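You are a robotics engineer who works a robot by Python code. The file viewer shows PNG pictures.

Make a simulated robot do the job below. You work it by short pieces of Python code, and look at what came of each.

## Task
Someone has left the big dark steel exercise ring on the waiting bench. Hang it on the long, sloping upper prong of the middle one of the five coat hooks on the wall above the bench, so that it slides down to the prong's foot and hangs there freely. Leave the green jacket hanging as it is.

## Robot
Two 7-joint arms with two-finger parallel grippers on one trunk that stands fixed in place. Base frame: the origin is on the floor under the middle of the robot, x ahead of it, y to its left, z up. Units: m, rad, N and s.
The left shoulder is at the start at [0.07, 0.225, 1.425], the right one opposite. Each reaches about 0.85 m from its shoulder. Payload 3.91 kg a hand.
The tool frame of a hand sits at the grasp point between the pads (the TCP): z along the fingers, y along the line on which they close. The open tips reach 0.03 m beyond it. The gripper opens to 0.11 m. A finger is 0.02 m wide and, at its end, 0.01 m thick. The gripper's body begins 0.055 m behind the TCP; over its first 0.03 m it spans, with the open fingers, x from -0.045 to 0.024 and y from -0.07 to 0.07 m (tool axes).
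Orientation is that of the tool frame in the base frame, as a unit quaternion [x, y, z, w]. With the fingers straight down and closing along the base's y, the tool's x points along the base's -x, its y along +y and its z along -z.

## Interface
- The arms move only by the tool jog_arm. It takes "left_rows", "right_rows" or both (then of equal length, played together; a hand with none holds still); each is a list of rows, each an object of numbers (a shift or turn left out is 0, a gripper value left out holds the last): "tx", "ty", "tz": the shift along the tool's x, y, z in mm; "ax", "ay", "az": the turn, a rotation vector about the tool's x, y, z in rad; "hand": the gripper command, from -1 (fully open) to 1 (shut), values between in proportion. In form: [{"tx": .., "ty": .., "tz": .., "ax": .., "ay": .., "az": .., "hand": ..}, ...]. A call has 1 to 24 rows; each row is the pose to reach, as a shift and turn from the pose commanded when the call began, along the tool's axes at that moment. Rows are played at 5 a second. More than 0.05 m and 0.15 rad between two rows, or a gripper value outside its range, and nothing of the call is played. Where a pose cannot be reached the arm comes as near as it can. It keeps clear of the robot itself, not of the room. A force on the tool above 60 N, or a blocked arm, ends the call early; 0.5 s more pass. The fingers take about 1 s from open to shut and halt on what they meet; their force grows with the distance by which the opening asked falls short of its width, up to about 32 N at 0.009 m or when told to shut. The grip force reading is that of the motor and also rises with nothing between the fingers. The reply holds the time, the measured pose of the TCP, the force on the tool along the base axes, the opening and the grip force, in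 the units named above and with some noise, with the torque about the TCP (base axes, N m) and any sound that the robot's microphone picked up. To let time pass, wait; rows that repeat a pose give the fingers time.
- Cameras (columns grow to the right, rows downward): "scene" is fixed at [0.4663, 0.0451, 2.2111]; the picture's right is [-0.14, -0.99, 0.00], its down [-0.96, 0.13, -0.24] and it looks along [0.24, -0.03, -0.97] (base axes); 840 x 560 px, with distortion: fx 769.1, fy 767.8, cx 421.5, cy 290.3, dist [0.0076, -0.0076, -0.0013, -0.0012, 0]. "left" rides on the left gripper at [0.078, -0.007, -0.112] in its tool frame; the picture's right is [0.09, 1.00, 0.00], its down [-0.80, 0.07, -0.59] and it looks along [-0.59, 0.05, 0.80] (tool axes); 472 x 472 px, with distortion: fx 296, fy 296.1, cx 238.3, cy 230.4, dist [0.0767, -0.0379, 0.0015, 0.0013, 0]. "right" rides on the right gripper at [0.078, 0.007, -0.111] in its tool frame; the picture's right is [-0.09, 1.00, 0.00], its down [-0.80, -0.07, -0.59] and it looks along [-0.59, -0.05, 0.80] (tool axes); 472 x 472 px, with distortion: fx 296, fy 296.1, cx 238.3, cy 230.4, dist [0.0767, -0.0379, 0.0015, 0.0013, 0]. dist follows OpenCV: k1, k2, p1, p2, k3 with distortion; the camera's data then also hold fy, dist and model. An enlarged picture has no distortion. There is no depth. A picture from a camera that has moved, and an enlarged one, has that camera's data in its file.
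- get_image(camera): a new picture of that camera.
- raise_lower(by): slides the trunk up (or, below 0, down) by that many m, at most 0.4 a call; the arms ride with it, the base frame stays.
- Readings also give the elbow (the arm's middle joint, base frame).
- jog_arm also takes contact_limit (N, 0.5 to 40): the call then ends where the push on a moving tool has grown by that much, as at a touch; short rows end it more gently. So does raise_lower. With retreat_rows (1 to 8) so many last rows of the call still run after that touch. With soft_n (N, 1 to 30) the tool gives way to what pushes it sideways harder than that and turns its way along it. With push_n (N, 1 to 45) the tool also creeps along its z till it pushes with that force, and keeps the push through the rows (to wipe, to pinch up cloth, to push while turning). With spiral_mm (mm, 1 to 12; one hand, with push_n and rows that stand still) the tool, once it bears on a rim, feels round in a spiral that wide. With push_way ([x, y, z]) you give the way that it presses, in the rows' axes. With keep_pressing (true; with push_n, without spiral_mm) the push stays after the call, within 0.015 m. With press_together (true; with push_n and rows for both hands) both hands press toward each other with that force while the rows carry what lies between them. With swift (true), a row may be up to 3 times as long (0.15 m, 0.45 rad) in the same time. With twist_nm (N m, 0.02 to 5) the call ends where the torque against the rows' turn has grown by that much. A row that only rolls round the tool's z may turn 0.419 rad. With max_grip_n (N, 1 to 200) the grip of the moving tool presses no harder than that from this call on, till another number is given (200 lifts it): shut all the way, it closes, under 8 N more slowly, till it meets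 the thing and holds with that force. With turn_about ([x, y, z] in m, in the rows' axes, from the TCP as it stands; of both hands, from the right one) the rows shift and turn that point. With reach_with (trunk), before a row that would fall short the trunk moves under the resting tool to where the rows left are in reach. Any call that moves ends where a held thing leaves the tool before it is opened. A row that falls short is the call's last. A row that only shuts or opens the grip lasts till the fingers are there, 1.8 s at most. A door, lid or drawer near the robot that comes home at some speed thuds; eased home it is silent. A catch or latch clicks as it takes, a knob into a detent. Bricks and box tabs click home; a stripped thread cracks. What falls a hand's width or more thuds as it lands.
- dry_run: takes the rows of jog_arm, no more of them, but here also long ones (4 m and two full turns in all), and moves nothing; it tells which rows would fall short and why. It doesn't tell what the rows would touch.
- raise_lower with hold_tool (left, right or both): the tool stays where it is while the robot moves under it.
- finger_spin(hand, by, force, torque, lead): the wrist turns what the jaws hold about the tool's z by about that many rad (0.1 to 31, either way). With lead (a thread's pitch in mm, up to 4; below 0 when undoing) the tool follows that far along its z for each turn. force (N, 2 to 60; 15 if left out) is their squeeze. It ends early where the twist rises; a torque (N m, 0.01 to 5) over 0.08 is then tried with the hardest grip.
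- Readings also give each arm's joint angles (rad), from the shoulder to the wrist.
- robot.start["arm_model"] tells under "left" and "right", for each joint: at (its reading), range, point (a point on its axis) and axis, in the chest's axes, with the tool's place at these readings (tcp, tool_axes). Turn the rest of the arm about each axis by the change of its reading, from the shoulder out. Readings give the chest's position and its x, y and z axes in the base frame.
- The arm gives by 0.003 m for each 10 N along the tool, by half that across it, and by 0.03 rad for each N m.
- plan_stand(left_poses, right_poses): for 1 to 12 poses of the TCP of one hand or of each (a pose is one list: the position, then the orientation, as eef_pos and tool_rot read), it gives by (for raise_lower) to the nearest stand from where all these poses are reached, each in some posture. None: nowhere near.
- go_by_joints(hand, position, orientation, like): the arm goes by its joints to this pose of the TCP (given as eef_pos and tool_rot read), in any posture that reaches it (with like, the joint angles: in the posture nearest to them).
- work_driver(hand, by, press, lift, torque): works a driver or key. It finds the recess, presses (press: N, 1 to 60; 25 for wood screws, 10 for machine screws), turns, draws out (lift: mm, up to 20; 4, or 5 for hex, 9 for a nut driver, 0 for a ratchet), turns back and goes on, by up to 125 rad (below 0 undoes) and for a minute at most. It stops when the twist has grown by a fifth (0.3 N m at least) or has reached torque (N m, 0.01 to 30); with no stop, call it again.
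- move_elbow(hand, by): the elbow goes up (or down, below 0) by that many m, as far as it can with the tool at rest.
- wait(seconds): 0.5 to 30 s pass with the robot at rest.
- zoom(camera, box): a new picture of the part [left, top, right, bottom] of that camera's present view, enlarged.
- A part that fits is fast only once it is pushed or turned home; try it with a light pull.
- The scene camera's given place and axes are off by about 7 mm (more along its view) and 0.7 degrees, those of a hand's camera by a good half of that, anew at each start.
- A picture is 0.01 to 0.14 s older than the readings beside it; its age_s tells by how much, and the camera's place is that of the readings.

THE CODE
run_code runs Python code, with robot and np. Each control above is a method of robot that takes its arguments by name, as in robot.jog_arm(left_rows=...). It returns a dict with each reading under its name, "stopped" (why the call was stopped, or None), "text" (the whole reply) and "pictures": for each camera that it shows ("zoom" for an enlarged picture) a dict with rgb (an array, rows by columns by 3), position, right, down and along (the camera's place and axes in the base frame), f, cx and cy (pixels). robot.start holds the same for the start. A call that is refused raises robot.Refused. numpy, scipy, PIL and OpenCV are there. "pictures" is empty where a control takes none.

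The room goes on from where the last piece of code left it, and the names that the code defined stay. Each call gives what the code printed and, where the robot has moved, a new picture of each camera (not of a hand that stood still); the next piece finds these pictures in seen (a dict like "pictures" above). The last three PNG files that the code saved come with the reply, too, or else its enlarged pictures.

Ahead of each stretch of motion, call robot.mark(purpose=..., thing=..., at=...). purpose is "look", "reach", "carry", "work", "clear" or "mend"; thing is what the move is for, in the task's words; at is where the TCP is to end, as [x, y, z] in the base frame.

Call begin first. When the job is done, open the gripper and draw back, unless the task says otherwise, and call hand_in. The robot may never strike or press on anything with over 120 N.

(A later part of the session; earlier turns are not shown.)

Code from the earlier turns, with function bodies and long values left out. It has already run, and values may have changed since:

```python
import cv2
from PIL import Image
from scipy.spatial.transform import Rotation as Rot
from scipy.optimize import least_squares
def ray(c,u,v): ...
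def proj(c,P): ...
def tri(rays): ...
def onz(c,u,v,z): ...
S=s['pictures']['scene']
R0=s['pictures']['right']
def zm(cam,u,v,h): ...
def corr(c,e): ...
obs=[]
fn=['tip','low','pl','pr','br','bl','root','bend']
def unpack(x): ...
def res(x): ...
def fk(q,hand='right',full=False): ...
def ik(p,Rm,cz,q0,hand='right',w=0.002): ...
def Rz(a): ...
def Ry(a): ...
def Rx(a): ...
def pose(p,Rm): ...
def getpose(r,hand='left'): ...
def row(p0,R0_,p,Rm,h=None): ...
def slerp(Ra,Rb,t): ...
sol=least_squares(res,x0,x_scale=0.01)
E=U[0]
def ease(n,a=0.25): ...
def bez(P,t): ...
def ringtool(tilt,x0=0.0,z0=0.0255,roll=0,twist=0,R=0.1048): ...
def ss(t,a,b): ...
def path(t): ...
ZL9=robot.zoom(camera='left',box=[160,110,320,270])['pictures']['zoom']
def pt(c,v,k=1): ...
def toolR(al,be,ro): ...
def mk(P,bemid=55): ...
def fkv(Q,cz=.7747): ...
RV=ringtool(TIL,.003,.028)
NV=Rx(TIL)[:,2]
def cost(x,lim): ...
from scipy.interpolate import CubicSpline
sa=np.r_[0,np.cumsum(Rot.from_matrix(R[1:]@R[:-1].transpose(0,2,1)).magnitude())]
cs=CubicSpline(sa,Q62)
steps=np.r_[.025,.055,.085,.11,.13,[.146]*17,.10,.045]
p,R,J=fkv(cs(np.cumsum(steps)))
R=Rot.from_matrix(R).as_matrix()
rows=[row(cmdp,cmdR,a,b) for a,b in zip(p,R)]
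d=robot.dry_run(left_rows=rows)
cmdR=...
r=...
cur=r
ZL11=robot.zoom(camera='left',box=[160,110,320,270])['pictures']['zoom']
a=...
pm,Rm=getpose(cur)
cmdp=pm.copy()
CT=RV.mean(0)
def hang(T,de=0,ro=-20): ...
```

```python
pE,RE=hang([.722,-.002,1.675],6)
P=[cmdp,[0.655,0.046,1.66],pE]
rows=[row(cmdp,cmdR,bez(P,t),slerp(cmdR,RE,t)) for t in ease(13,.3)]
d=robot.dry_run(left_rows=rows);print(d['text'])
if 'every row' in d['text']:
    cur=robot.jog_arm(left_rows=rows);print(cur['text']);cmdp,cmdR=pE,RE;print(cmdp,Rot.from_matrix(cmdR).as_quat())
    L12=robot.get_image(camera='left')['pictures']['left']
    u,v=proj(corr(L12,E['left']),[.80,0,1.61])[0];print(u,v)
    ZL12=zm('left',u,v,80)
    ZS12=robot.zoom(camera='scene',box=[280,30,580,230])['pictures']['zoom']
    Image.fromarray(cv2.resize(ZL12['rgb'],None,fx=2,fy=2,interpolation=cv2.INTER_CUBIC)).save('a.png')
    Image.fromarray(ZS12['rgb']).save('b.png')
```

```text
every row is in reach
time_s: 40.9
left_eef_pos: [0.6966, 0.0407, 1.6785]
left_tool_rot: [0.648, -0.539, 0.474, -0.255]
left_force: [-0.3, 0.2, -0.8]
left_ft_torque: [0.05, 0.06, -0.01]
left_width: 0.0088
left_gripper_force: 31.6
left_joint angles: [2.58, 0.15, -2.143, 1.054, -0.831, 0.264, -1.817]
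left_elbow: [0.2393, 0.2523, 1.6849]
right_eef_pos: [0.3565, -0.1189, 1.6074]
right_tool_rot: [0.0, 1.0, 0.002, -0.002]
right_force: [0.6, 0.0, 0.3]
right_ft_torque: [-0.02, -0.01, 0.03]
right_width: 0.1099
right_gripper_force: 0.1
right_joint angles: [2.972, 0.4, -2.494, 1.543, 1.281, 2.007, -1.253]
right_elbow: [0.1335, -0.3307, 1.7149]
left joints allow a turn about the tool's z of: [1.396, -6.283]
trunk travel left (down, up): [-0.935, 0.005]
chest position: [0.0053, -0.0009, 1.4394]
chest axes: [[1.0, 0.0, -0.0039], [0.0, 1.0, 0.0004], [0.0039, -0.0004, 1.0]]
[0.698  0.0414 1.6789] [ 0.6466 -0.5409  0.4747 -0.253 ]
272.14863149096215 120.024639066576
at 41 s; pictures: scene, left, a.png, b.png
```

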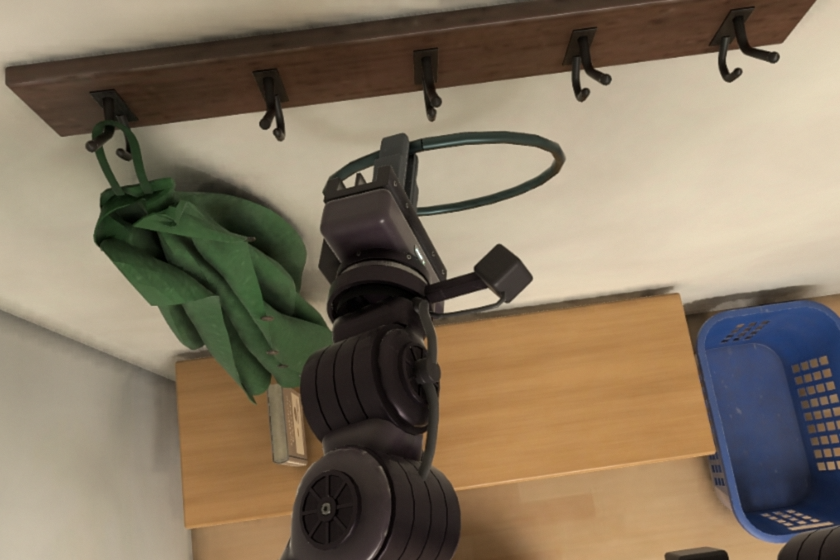

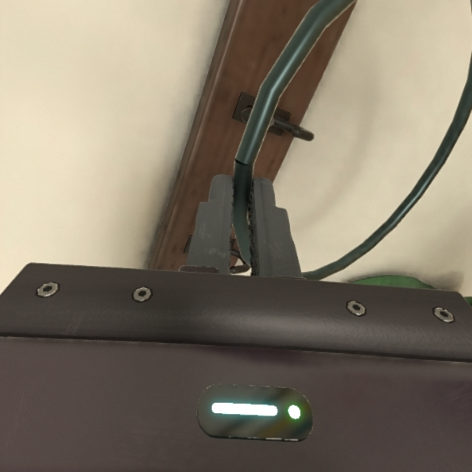

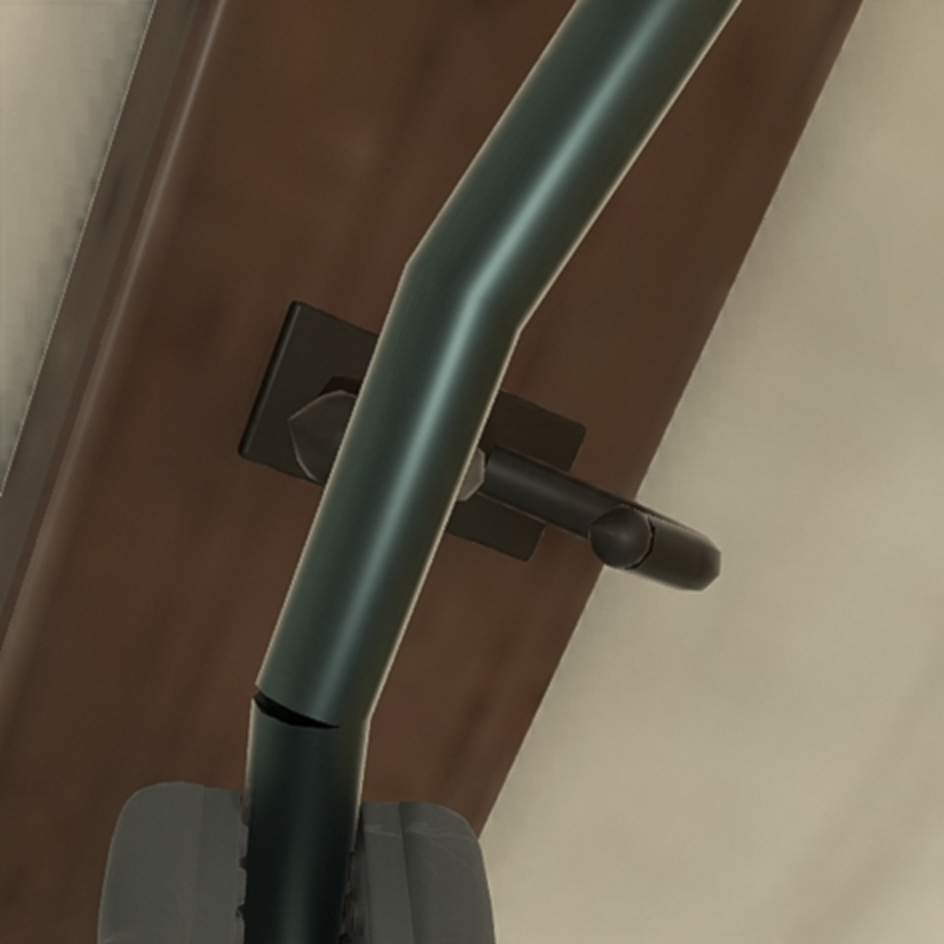

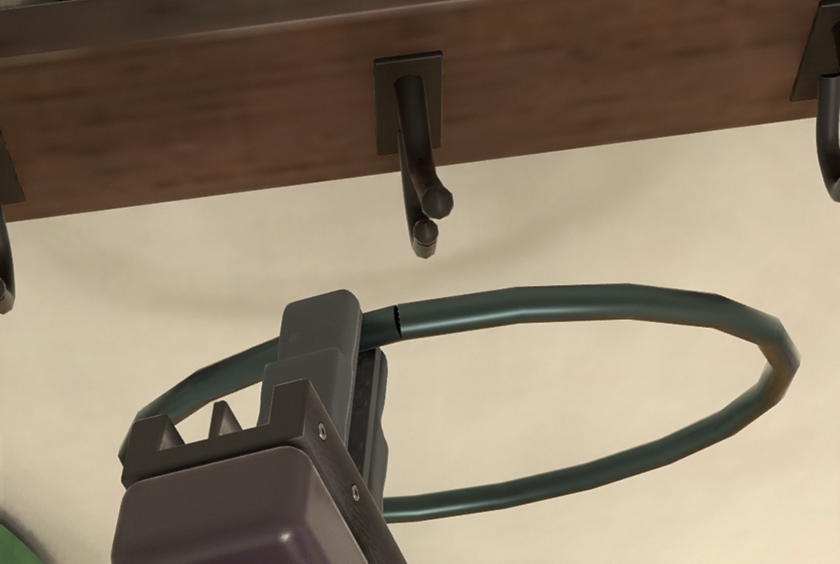

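```python
pm,Rm=getpose(cur);pm12,Rm12=pm,Rm
for n,uv,sg in(('low',(620,538),1.5),('pr',(302,302),1.5),('pl',(246,458),1.5),('br',(586,428),1.5),('bl',(528,561),1.5),('tip',(337,437),3)):
    obs.append(('left',ZL12,('h',2,n),(uv[0]/2,uv[1]/2),sg))
def res2(x):
    r=list(res(x[:54]));e=unpack(x)[0];y=x[54:]
    V=pm12+(ringtool(y[0]*100,y[1],y[2],y[3]*100,y[4]*100))@Rm12.T
    r+=[(x[19]-.45)/.001,(y[1]-.003)/.001,(y[2]-.028)/.001,y[3]*100/1,y[4]*100/3]
    r+=list(((proj(corr(ZL12,e['left']),V[[0,1]])-np.array([(311,712),(463,293)])/2)/2).ravel())
    r+=list(((proj(corr(ZS12,e['scene']),V[[0,1,2]])-np.array([(399,322),(517,305),(627,302)]))/3).ravel())
    r+=list(((proj(corr(ZB3,e['left']),V[9:15])-np.array([(882,160),(792,341),(686,497),(577,628),(460,741),(343,822)])/2)/2).ravel())
    uv=proj(corr(ZS12,e['scene']),V);D=np.vstack([np.linspace(a,b,40) for a,b in zip(uv,np.roll(uv,-1,0))])
    for t in[(440,508),(560,482),(680,443),(783,365),(200,383)]:
        i=np.argmin(np.linalg.norm(D-t,axis=1));d=uv[(i//40+1)%20]-uv[i//40];d/=np.linalg.norm(d);w=D[i]-t;r.append((d[0]*w[1]-d[1]*w[0])/3)
    return np.array(r)
ZB3=robot.zoom(camera='left',box=[272,90,472,290])['pictures']['zoom']
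so2=least_squares(res2,np.r_[sol.x,.33,.003,.028,0,0],x_scale=.01)
sd=np.sqrt(np.diag(np.linalg.inv(so2.jac.T@so2.jac)))
print(so2.cost,so2.x[54:],so2.fun[-32:].round(1))
U=unpack(so2.x);E=U[0];print(E,'yaw',U[1],'wall',U[7],'hy',U[8],'sp',U[9])
HK={n:Rz(np.degrees(U[1]))@(U[-1][n]+[0,U[8],0]) for n in fn}
for i,n in enumerate(fn):print(n,HK[n],sd[30+3*i:33+3*i])
y=so2.x[54:];RV2=ringtool(y[0]*100,y[1],y[2],y[3]*100,y[4]*100);V=pm+RV2@Rm.T
print(V[[19,0,1,2,5,6,10,11,15,16]],V.mean(0))
Image.fromarray(cv2.resize(ZB3['rgb'],None,fx=2,fy=2)).save('a.png')
```

```text
23.604489386319486 [ 0.3271  0.0028  0.0278 -0.001  -0.0009] [-0.2 -0.2 -0.2 -0.1 -0.   0.  -1.3  0.2  1.2 -0.2 -0.1 -0.  -0.3  0.
 -0.6 -0.2 -0.1 -0.2 -0.8  0.5 -0.6 -0.1  0.4 -0.1 -0.  -1.1  1.1  0.6
 -0.6 -0.9 -0.1  1.2]
{'scene': array([-0.0004, -0.0019, -0.0053,  0.0079, -0.0132,  0.0011]), 'left': array([ 0.0001,  0.0012,  0.0009,  0.0044, -0.0063, -0.0055]), 'right': array([ 0.0011, -0.0017, -0.0011,  0.0049, -0.0002,  0.0004])} yaw 0.002267447417040301 wall 0.8531047984149778 hy -0.0014269283732663452 sp 0.13933282180086345
tip [0.7668 0.0003 1.6511] [0.001  0.0003 0.0009]
low [0.79   0.0004 1.5891] [0.0011 0.0003 0.0011]
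pl [0.8301 0.0112 1.6253] [0.0012 0.0003 0.0009]
pr [ 0.8301 -0.0103  1.6252] [0.0012 0.0003 0.0009]
br [ 0.8296 -0.0103  1.57  ] [0.0012 0.0004 0.0012]
bl [0.8296 0.0111 1.5697] [0.0012 0.0004 0.0012]
root [0.8294 0.0004 1.6131] [0.0014 0.0004 0.0015]
bend [0.799  0.0004 1.612 ] [0.0016 0.0004 0.0022]
[[ 0.7217  0.0484  1.6622]
 [ 0.7208  0.0176  1.6733]
 [ 0.7209 -0.0152  1.6745]
 [ 0.722  -0.0467  1.6655]
 [ 0.7299 -0.1052  1.5908]
 [ 0.7332 -0.1063  1.5582]
 [ 0.7416 -0.0222  1.4686]
 [ 0.7415  0.0106  1.4675]
 [ 0.7325  0.1006  1.5511]
 [ 0.7293  0.1017  1.5837]] [ 0.7312 -0.0023  1.571 ]
at 41 s; pictures: a.png
```

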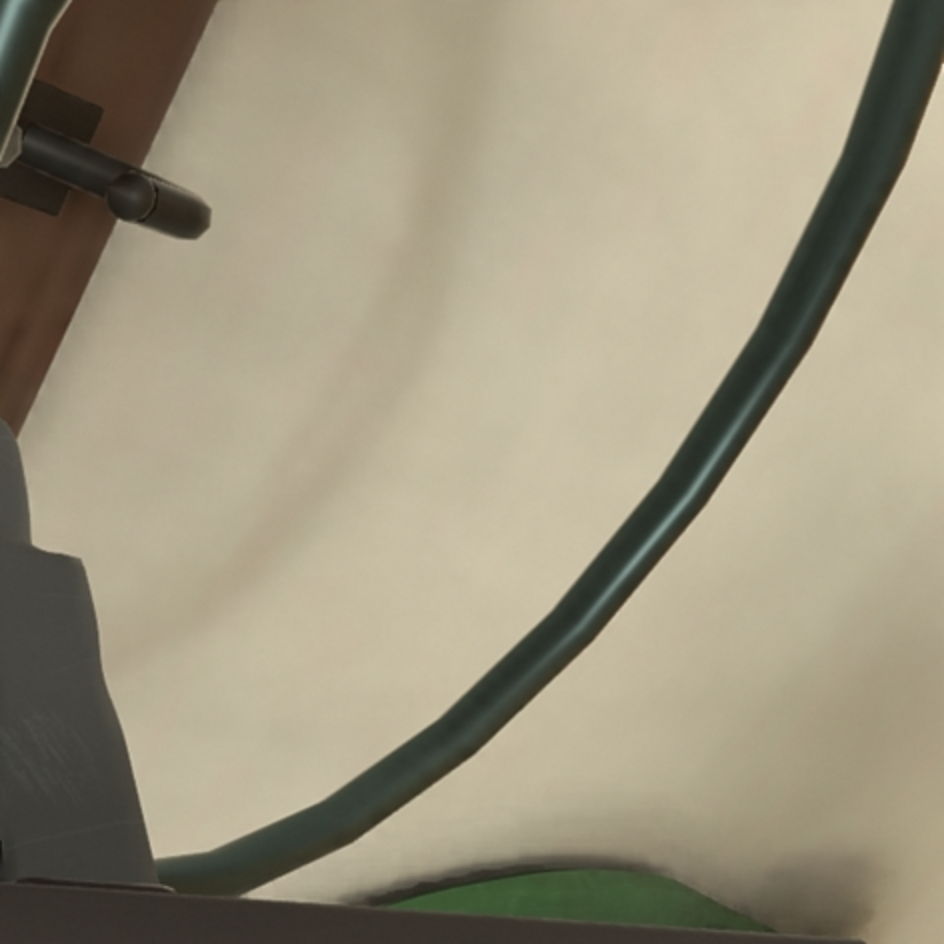

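```python
P=[[.722,-.002,1.675],[.785,.001,1.686],[.812,.001,1.672],[.814,.001,1.633]]
rows=[];mind=1
for t in ease(13,.25):
    T=bez(P,t);w=hang(T,6*(1-ss(t,.35,1)));rows.append(row(cmdp,cmdR,*w))
    mind=min(mind,np.linalg.norm(np.linspace(HK['tip'],HK['bend'],20)-T,axis=1).min())
print(mind-.011)
d=robot.dry_run(left_rows=rows);print(d['text'])
if 'every row' in d['text']:
    robot.mark(purpose='carry',thing='dark steel exercise ring onto the upper prong of the middle coat hook',at=[float(v) for v in hang([.814,.001,1.623])[0]])
    cur=robot.jog_arm(left_rows=rows);print(cur['text']);cmdp,cmdR=w;print(cmdp)
    pm,Rm=getpose(cur);V=pm+RV2@Rm.T;print(V[[0,1,5,10,11,15]])
    ZL13=robot.zoom(camera='left',box=[190,40,350,200])['pictures']['zoom']
    ZS13=robot.zoom(camera='scene',box=[270,0,590,200])['pictures']['zoom']
    Image.fromarray(cv2.resize(ZL13['rgb'],None,fx=2,fy=2,interpolation=cv2.INTER_CUBIC)).save('a.png')
    Image.fromarray(ZS13['rgb']).save('b.png')
```

```text
0.014007240385099307
left hand would fall short: row 10, 11 (row 10: joint 3 at its end (1 is at the shoulder); short by 0.007 m and 0.017 rad; another posture of the arm reaches the last pose; with reach_with the robot looks for a place from which the rows are in reach)
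at 41 s; pictures: scene
```

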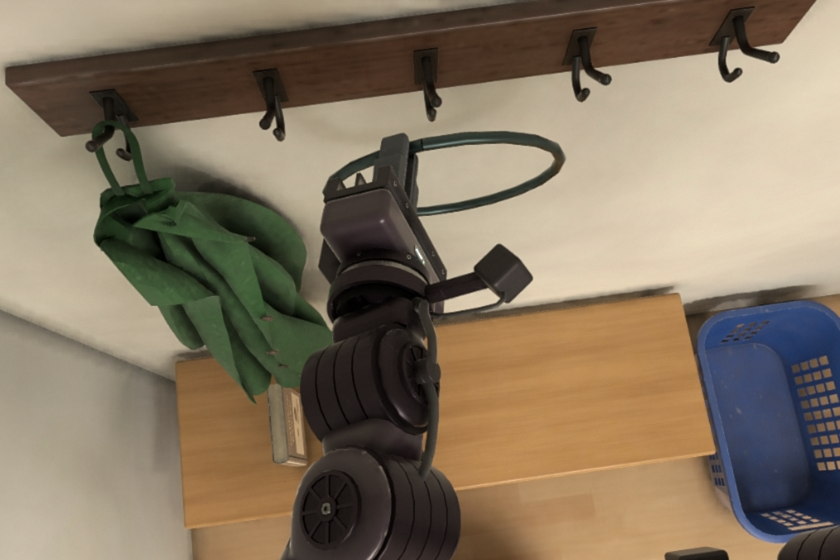

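```python
P=[[.722,-.002,1.675],[.785,.001,1.688],[.805,.001,1.665],[.814,.001,1.633]]
rows=[];mind=1
for t in ease(13,.25):
    T=bez(P,t);w=hang(T,6-4*ss(t,.65,1));rows.append(row(cmdp,cmdR,*w))
    mind=min(mind,np.linalg.norm(np.linspace(HK['tip'],HK['bend'],20)-T,axis=1).min())
print(mind-.011)
d=robot.dry_run(left_rows=rows+[row(cmdp,cmdR,*hang([.815,.001,1.625],.5))]);print(d['text'])
if 'every row' in d['text']:
    robot.mark(purpose='carry',thing='dark steel exercise ring onto the upper prong of the middle coat hook',at=[float(v) for v in hang([.814,.001,1.623])[0]])
    cur=robot.jog_arm(left_rows=rows);print(cur['text']);cmdp,cmdR=w;print(cmdp)
    pm,Rm=getpose(cur);V=pm+RV2@Rm.T;print(V[[0,1,5,10,11,15]])
    ZL13=robot.zoom(camera='left',box=[190,40,350,200])['pictures']['zoom']
    ZS13=robot.zoom(camera='scene',box=[270,0,590,200])['pictures']['zoom']
    Image.fromarray(cv2.resize(ZL13['rgb'],None,fx=2,fy=2,interpolation=cv2.INTER_CUBIC)).save('a.png')
    Image.fromarray(ZS13['rgb']).save('b.png')
```

```text
0.014007240385099307
every row is in reach
time_s: 44.6
left_eef_pos: [0.7865, 0.0452, 1.6393]
left_tool_rot: [0.662, -0.549, 0.453, -0.235]
left_force: [0.3, 0.8, -1.1]
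left_ft_torque: [0.05, 0.07, -0.02]
left_width: 0.0088
left_gripper_force: 32.4
left_joint angles: [2.262, -0.138, -2.297, 0.377, -0.768, 0.546, -1.976]
left_elbow: [0.3065, 0.1692, 1.6183]
right_eef_pos: [0.3557, -0.1191, 1.6079]
right_tool_rot: [0.0, 1.0, 0.002, -0.002]
right_force: [-0.3, 0.2, -0.5]
right_ft_torque: [0.03, 0.01, 0.01]
right_width: 0.1099
right_gripper_force: 0.0
right_joint angles: [2.976, 0.4, -2.492, 1.545, 1.281, 2.007, -1.253]
right_elbow: [0.1313, -0.3316, 1.7165]
left joints allow a turn about the tool's z of: [1.222, -5.061]
trunk travel left (down, up): [-0.935, 0.005]
chest position: [0.0057, -0.0008, 1.4394]
chest axes: [[1.0, 0.0, -0.0041], [0.0, 1.0, 0.0004], [0.0041, -0.0004, 1.0]]
[0.7903 0.0444 1.6385]
[[ 0.8102  0.022   1.6325]
 [ 0.8101 -0.0108  1.6337]
 [ 0.8129 -0.101   1.5498]
 [ 0.8169 -0.0181  1.4269]
 [ 0.817   0.0146  1.4258]
 [ 0.8142  0.1048  1.5097]]
at 45 s; pictures: scene, left, a.png, b.png
```

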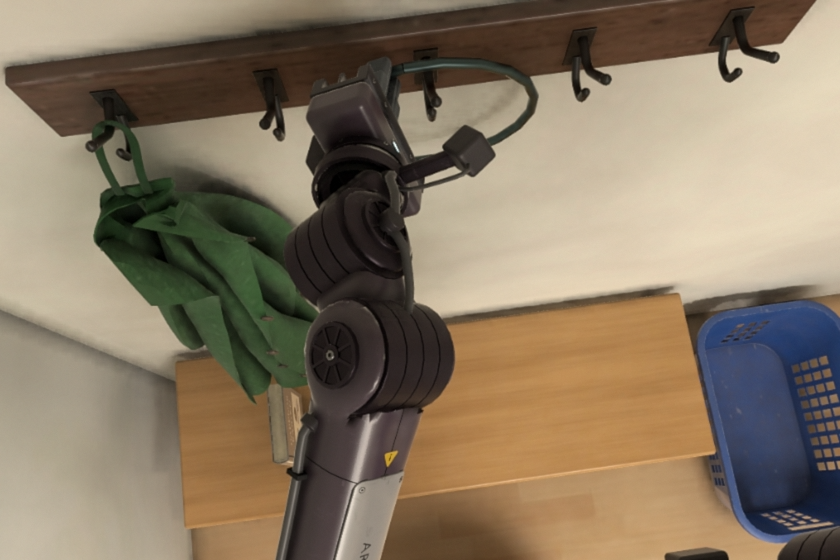

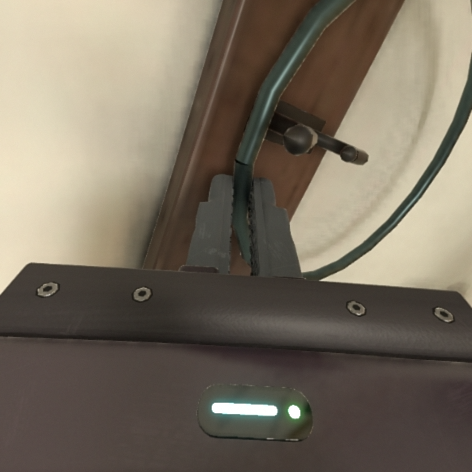

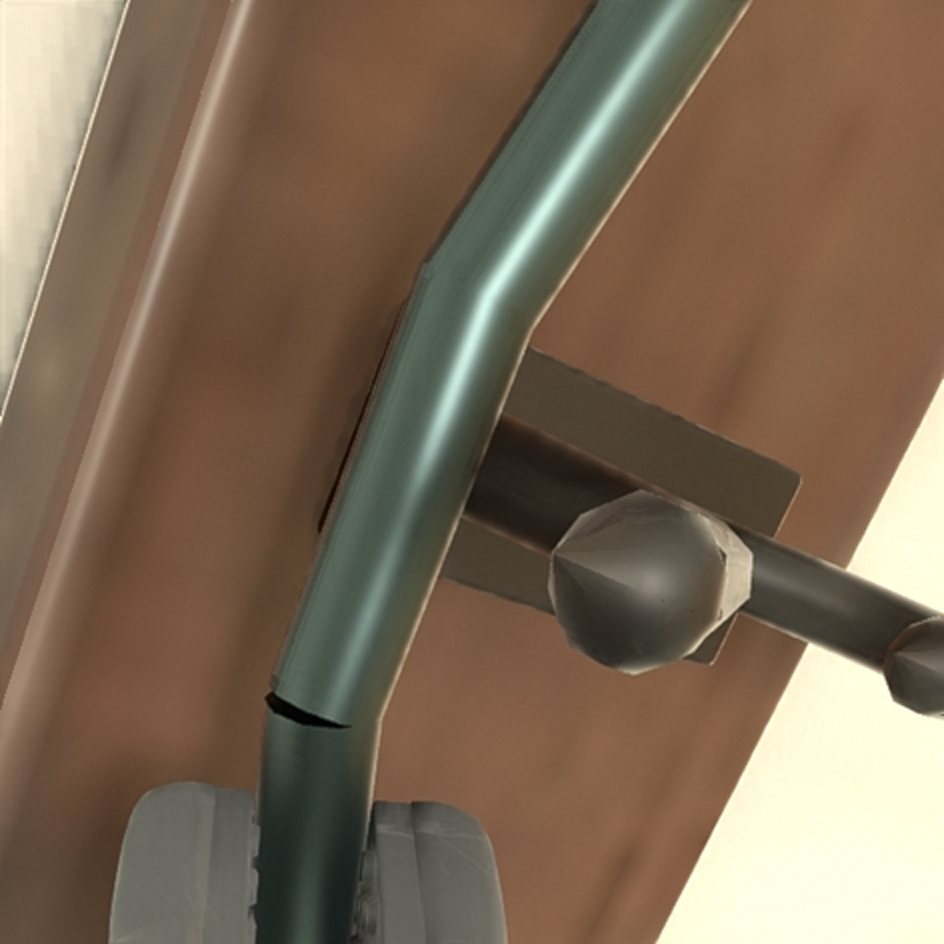

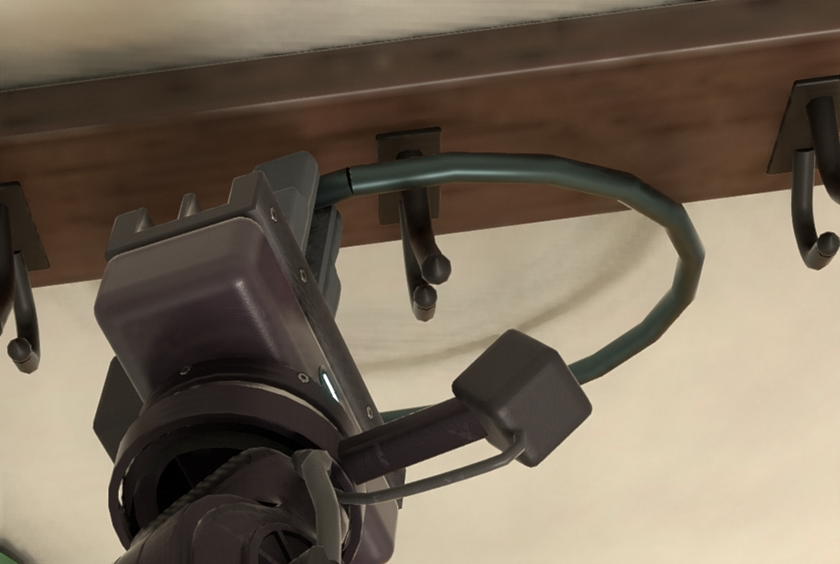

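```python
zs=[1.631,1.6285,1.626,1.6242,1.623,1.622,1.621,1.620,1.619,1.618,1.617]
Ws=[hang([.814+.003*min(1,(i+1)/4),.001-.001*min(1,(i+1)/4),z],2-1.7*min(1,(i+1)/5)) for i,z in enumerate(zs)]
rows=[row(cmdp,cmdR,*w) for w in Ws]
d=robot.dry_run(left_rows=rows);print(d['text'])
if 'every row' in d['text']:
    cur=robot.jog_arm(left_rows=rows,contact_limit=2);print(cur['text'])
    pm,Rm=getpose(cur);V=pm+RV2@Rm.T;print(V[[0,1,5,10,11,15]],V.mean(0))
    ZL14=robot.zoom(camera='left',box=[190,40,350,200])['pictures']['zoom']
    ZS14=robot.zoom(camera='scene',box=[350,30,500,130])['pictures']['zoom']
    Image.fromarray(cv2.resize(ZL14['rgb'],None,fx=2,fy=2,interpolation=cv2.INTER_CUBIC)).save('a.png')
    Image.fromarray(ZS14['rgb']).save('b.png')
```

```text
every row is in reach
time_s: 47.1
left_eef_pos: [0.7921, 0.0429, 1.6274]
left_tool_rot: [0.668, -0.553, 0.443, -0.227]
left_force: [0.2, -0.4, 0.1]
left_ft_torque: [0.01, 0.01, -0.02]
left_width: 0.0088
left_gripper_force: 32.6
left_joint angles: [2.238, -0.164, -2.379, 0.342, -0.724, 0.616, -1.916]
left_elbow: [0.3082, 0.1608, 1.6122]
right_eef_pos: [0.3561, -0.1194, 1.6077]
right_tool_rot: [0.0, 1.0, 0.002, -0.002]
right_force: [0.0, 0.0, 0.5]
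right_ft_torque: [0.01, 0.01, 0.0]
right_width: 0.1099
right_gripper_force: 0.1
right_joint angles: [2.974, 0.4, -2.492, 1.543, 1.281, 2.007, -1.253]
right_elbow: [0.1334, -0.3302, 1.7175]
left joints allow a turn about the tool's z of: [1.222, -4.887]
trunk travel left (down, up): [-0.935, 0.005]
chest position: [0.0057, -0.0012, 1.4394]
chest axes: [[1.0, 0.0001, -0.0042], [-0.0001, 1.0, 0.0006], [0.0042, -0.0006, 1.0]]
stopped in row 10 (left hand): the force on the tool changed by as much as was asked; the commanded pose now lies on the row's line, as far along as the tool got
[[ 0.8155  0.0196  1.6199]
 [ 0.8155 -0.0131  1.621 ]
 [ 0.8157 -0.1032  1.537 ]
 [ 0.8162 -0.0202  1.4142]
 [ 0.8162  0.0125  1.413 ]
 [ 0.816   0.1026  1.4971]] [ 0.8159 -0.0003  1.517 ]
at 47 s; pictures: scene, left, a.png, b.png
```

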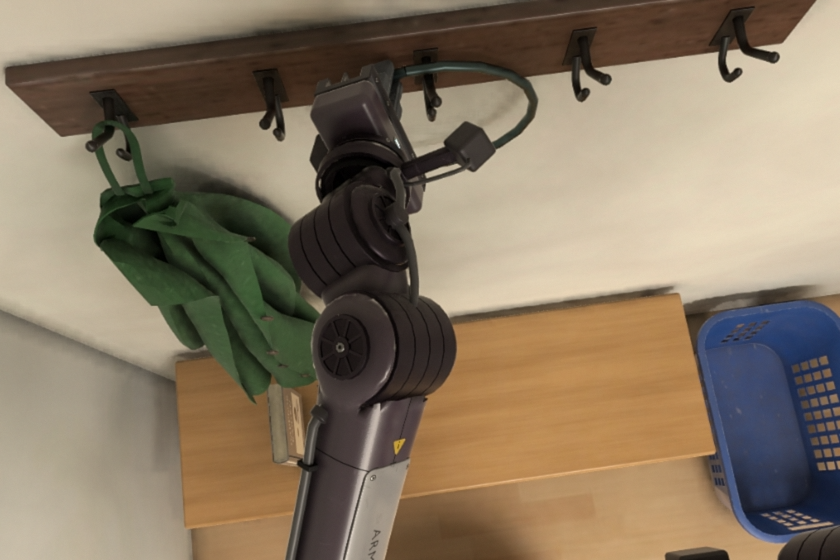

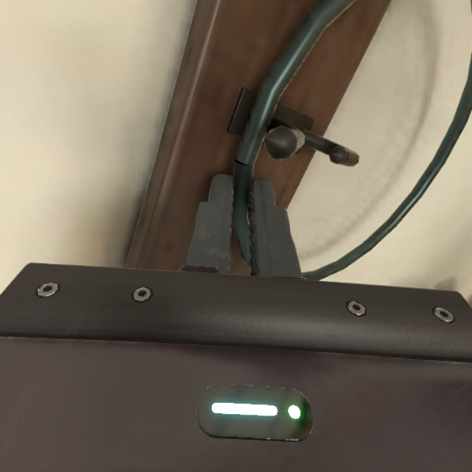

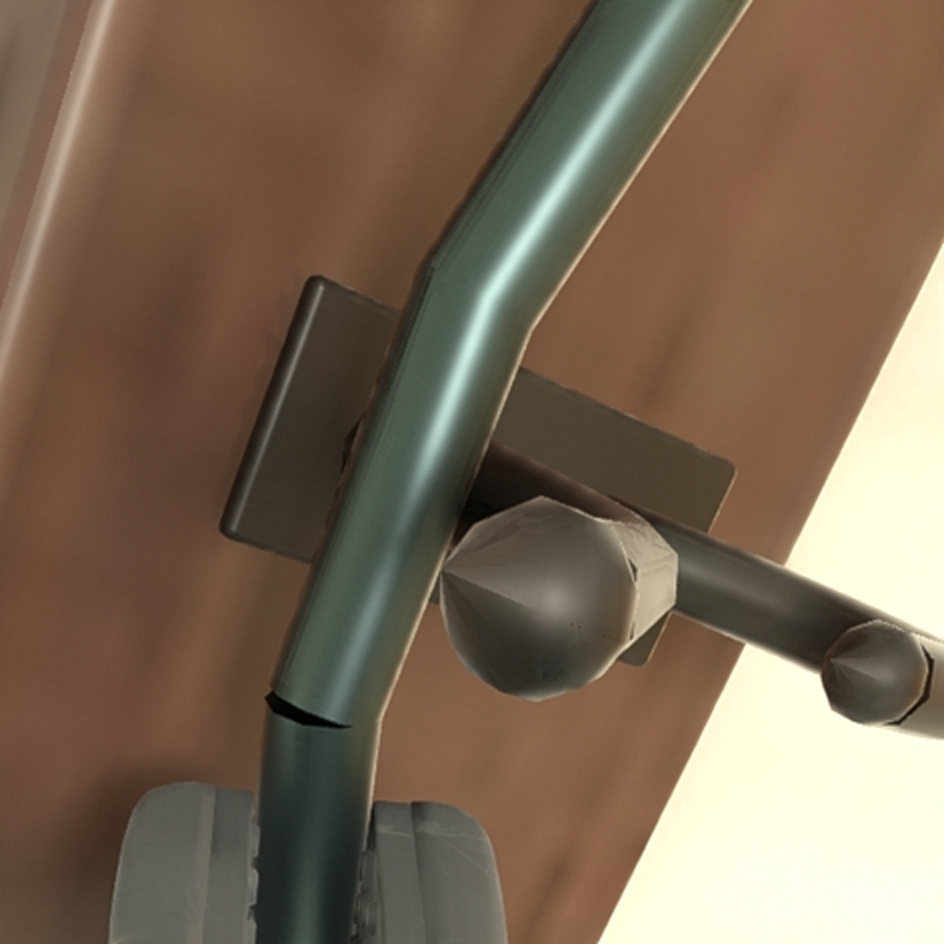

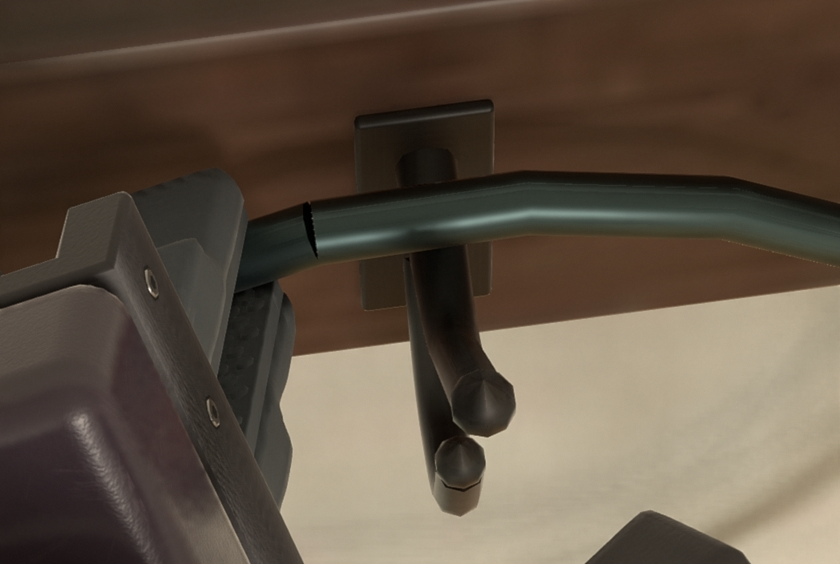

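```python
pm,Rm=getpose(cur)
pE=pm+np.array([-.16,.03,.0])
P=[pm,pm-0.05*Rm[:,2],pE]
rows=[]
for t in ease(10,.35):
    p=bez(P,t);rows.append(row(pm,Rm,p,Rm,0.6 if pm[0]-p[0]<0.06 else max(-1,0.6-(pm[0]-p[0]-.06)/.08*1.6)))
d=robot.dry_run(left_rows=rows);print(d['text'])
if 'every row' in d['text']:
    robot.mark(purpose='clear',thing='dark steel exercise ring',at=[float(v) for v in pE])
    cur=robot.jog_arm(left_rows=[dict(hand=0.6)]*2);print(cur['text'][:300],cur['stopped'])
    if cur['left_width']>0.016:
        cur=robot.jog_arm(left_rows=rows);print(cur['text'])
    ZS15=robot.zoom(camera='scene',box=[270,0,590,200])['pictures']['zoom']
    ZS16=robot.zoom(camera='scene',box=[350,30,500,130])['pictures']['zoom']
```

```text
every row is in reach
time_s: 48.4
left_eef_pos: [0.7928, 0.0433, 1.6273]
left_tool_rot: [0.668, -0.553, 0.443, -0.227]
left_force: [1.2, -1.0, -0.4]
left_mean force: [0.02, 0.03, 0.09]
left_ft_torque: [-0.01, -0.01, 0.02]
left_width: 0.0217
left_gripper_force: 0.1
left_joint angles: [2.229, -0.173, -2.396, 0.323, -0.717 None
time_s: 51.6
left_eef_pos: [0.6318, 0.0714, 1.628]
left_tool_rot: [0.668, -0.553, 0.442, -0.228]
left_force: [0.4, -0.3, 0.6]
left_ft_torque: [0.05, -0.01, 0.0]
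left_width: 0.1098
left_gripper_force: 0.0
left_joint angles: [2.637, 0.398, -2.037, 1.447, -0.96, 0.171, -1.766]
left_elbow: [0.2155, 0.3246, 1.6855]
right_eef_pos: [0.3574, -0.1187, 1.6077]
right_tool_rot: [0.0, 1.0, 0.002, -0.002]
right_force: [0.2, 0.0, 0.4]
right_ft_torque: [-0.01, 0.0, -0.03]
right_width: 0.1099
right_gripper_force: 0.1
right_joint angles: [2.971, 0.398, -2.494, 1.541, 1.281, 2.007, -1.253]
right_elbow: [0.1325, -0.3303, 1.7152]
left joints allow a turn about the tool's z of: [1.571, -5.061]
trunk travel left (down, up): [-0.935, 0.005]
chest position: [0.0048, -0.0008, 1.4394]
chest axes: [[1.0, 0.0, -0.0036], [0.0, 1.0, 0.0003], [0.0036, -0.0003, 1.0]]
at 52 s; pictures: scene, left, 143_zoom.png, 144_zoom.png
```

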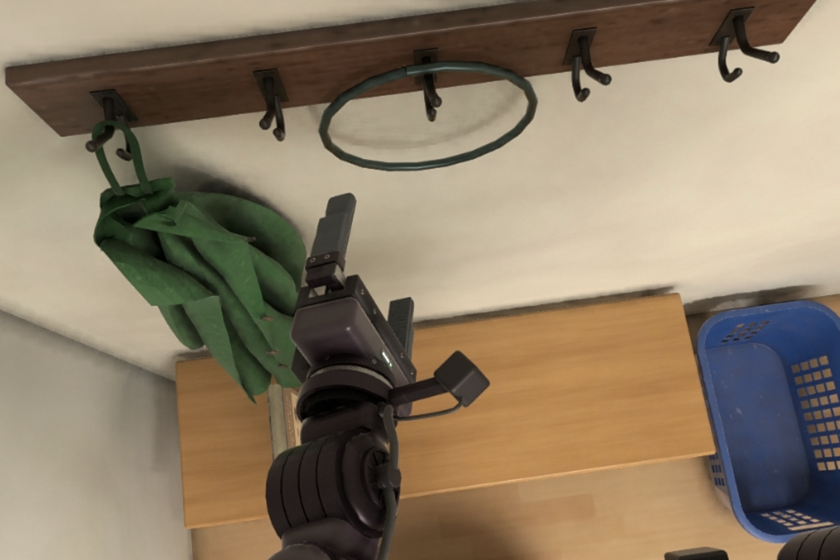

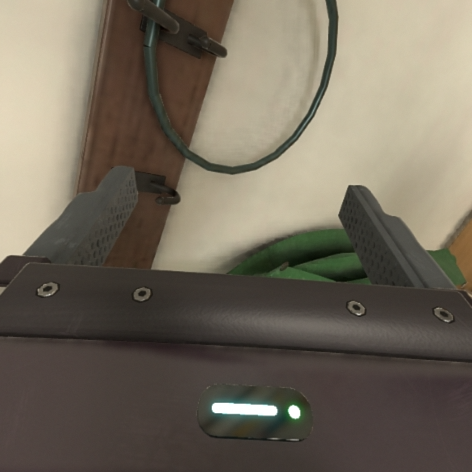

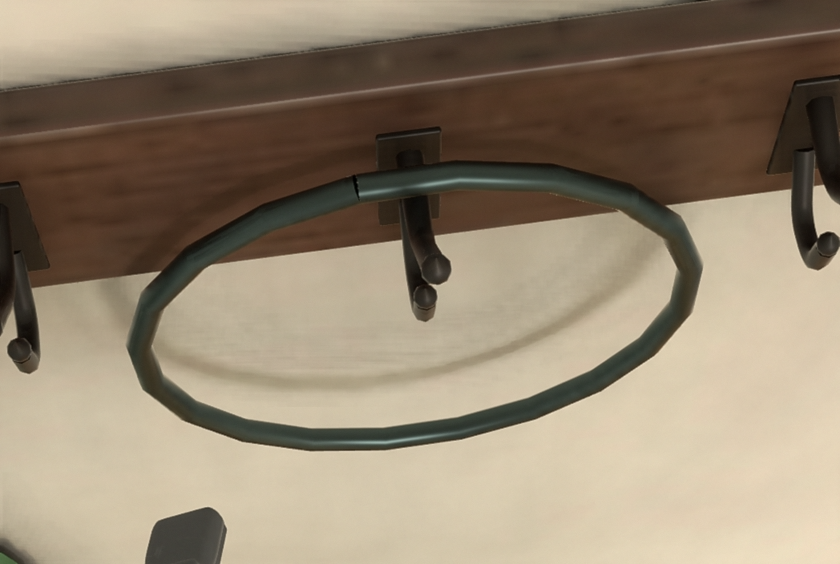

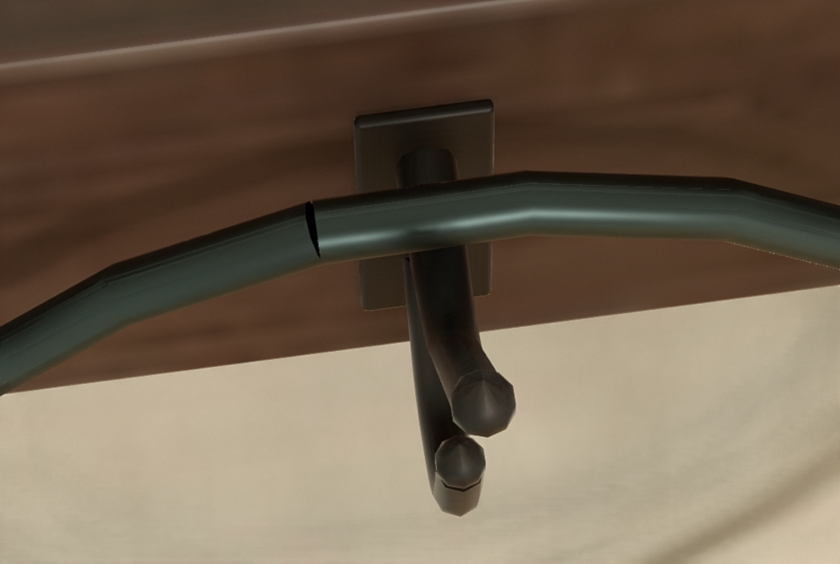

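```python
r=robot.wait(seconds=1.0)
Z=robot.zoom(camera='scene',box=[270,0,590,200])['pictures']['zoom']
Sn=robot.get_image(camera='scene')['pictures']['scene'];Rn=robot.get_image(camera='right')['pictures']['right']
Image.fromarray(((Z['rgb'].astype(int)+ZS15['rgb'])//2).astype(np.uint8)).save('a.png')
Image.fromarray(((Sn['rgb'].astype(int)+S['rgb'])//2).astype(np.uint8)).save('b.png')
Image.fromarray(np.hstack([R0['rgb'],Rn['rgb']])).save('c.png')
```

```text
at 53 s; pictures: scene, a.png, b.png, c.png
```

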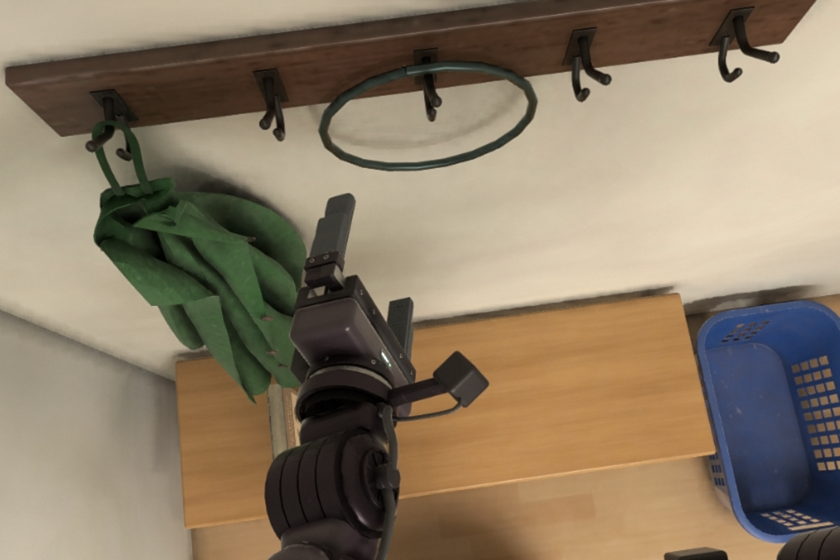

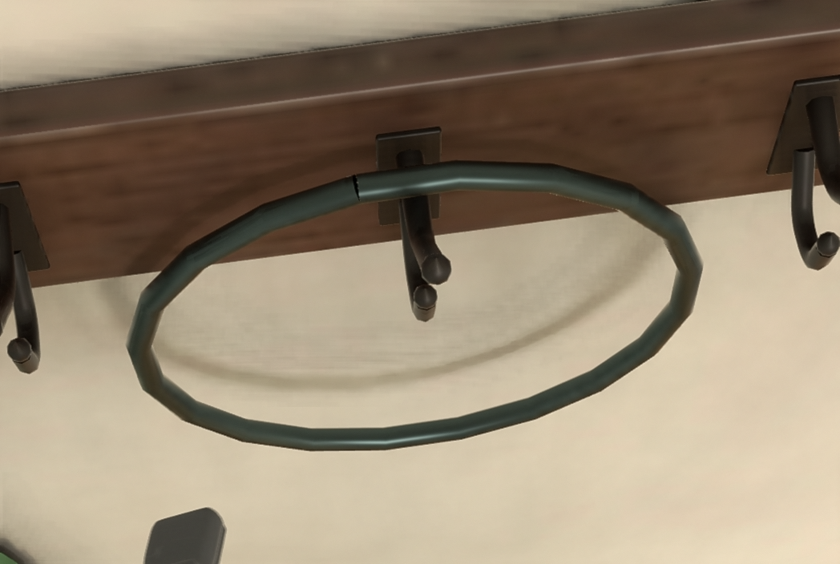

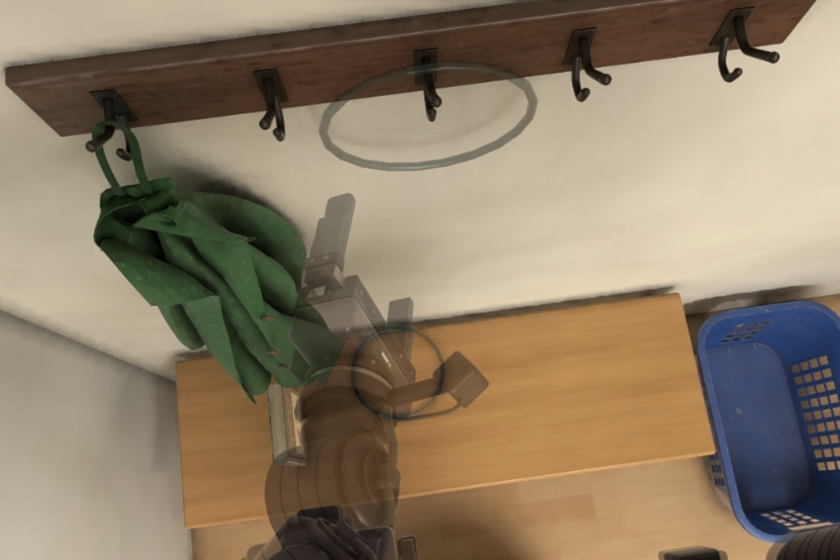

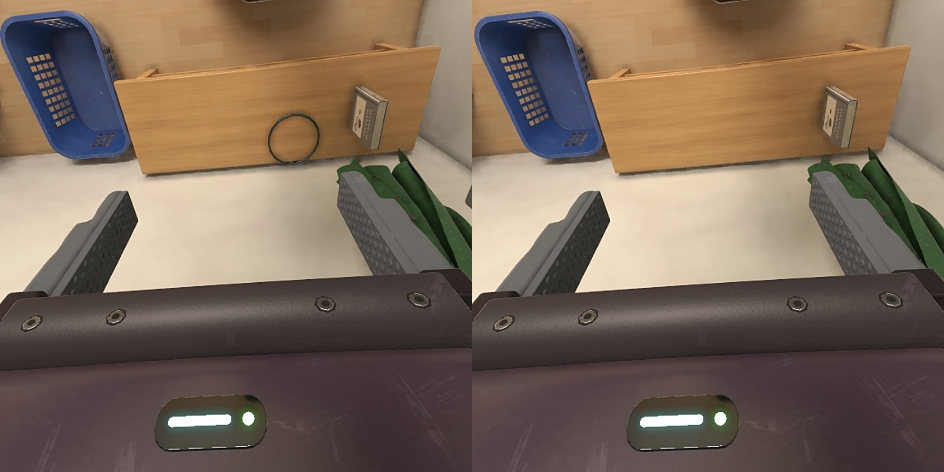

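Request:
hand_in()

```text
Handed in.
```

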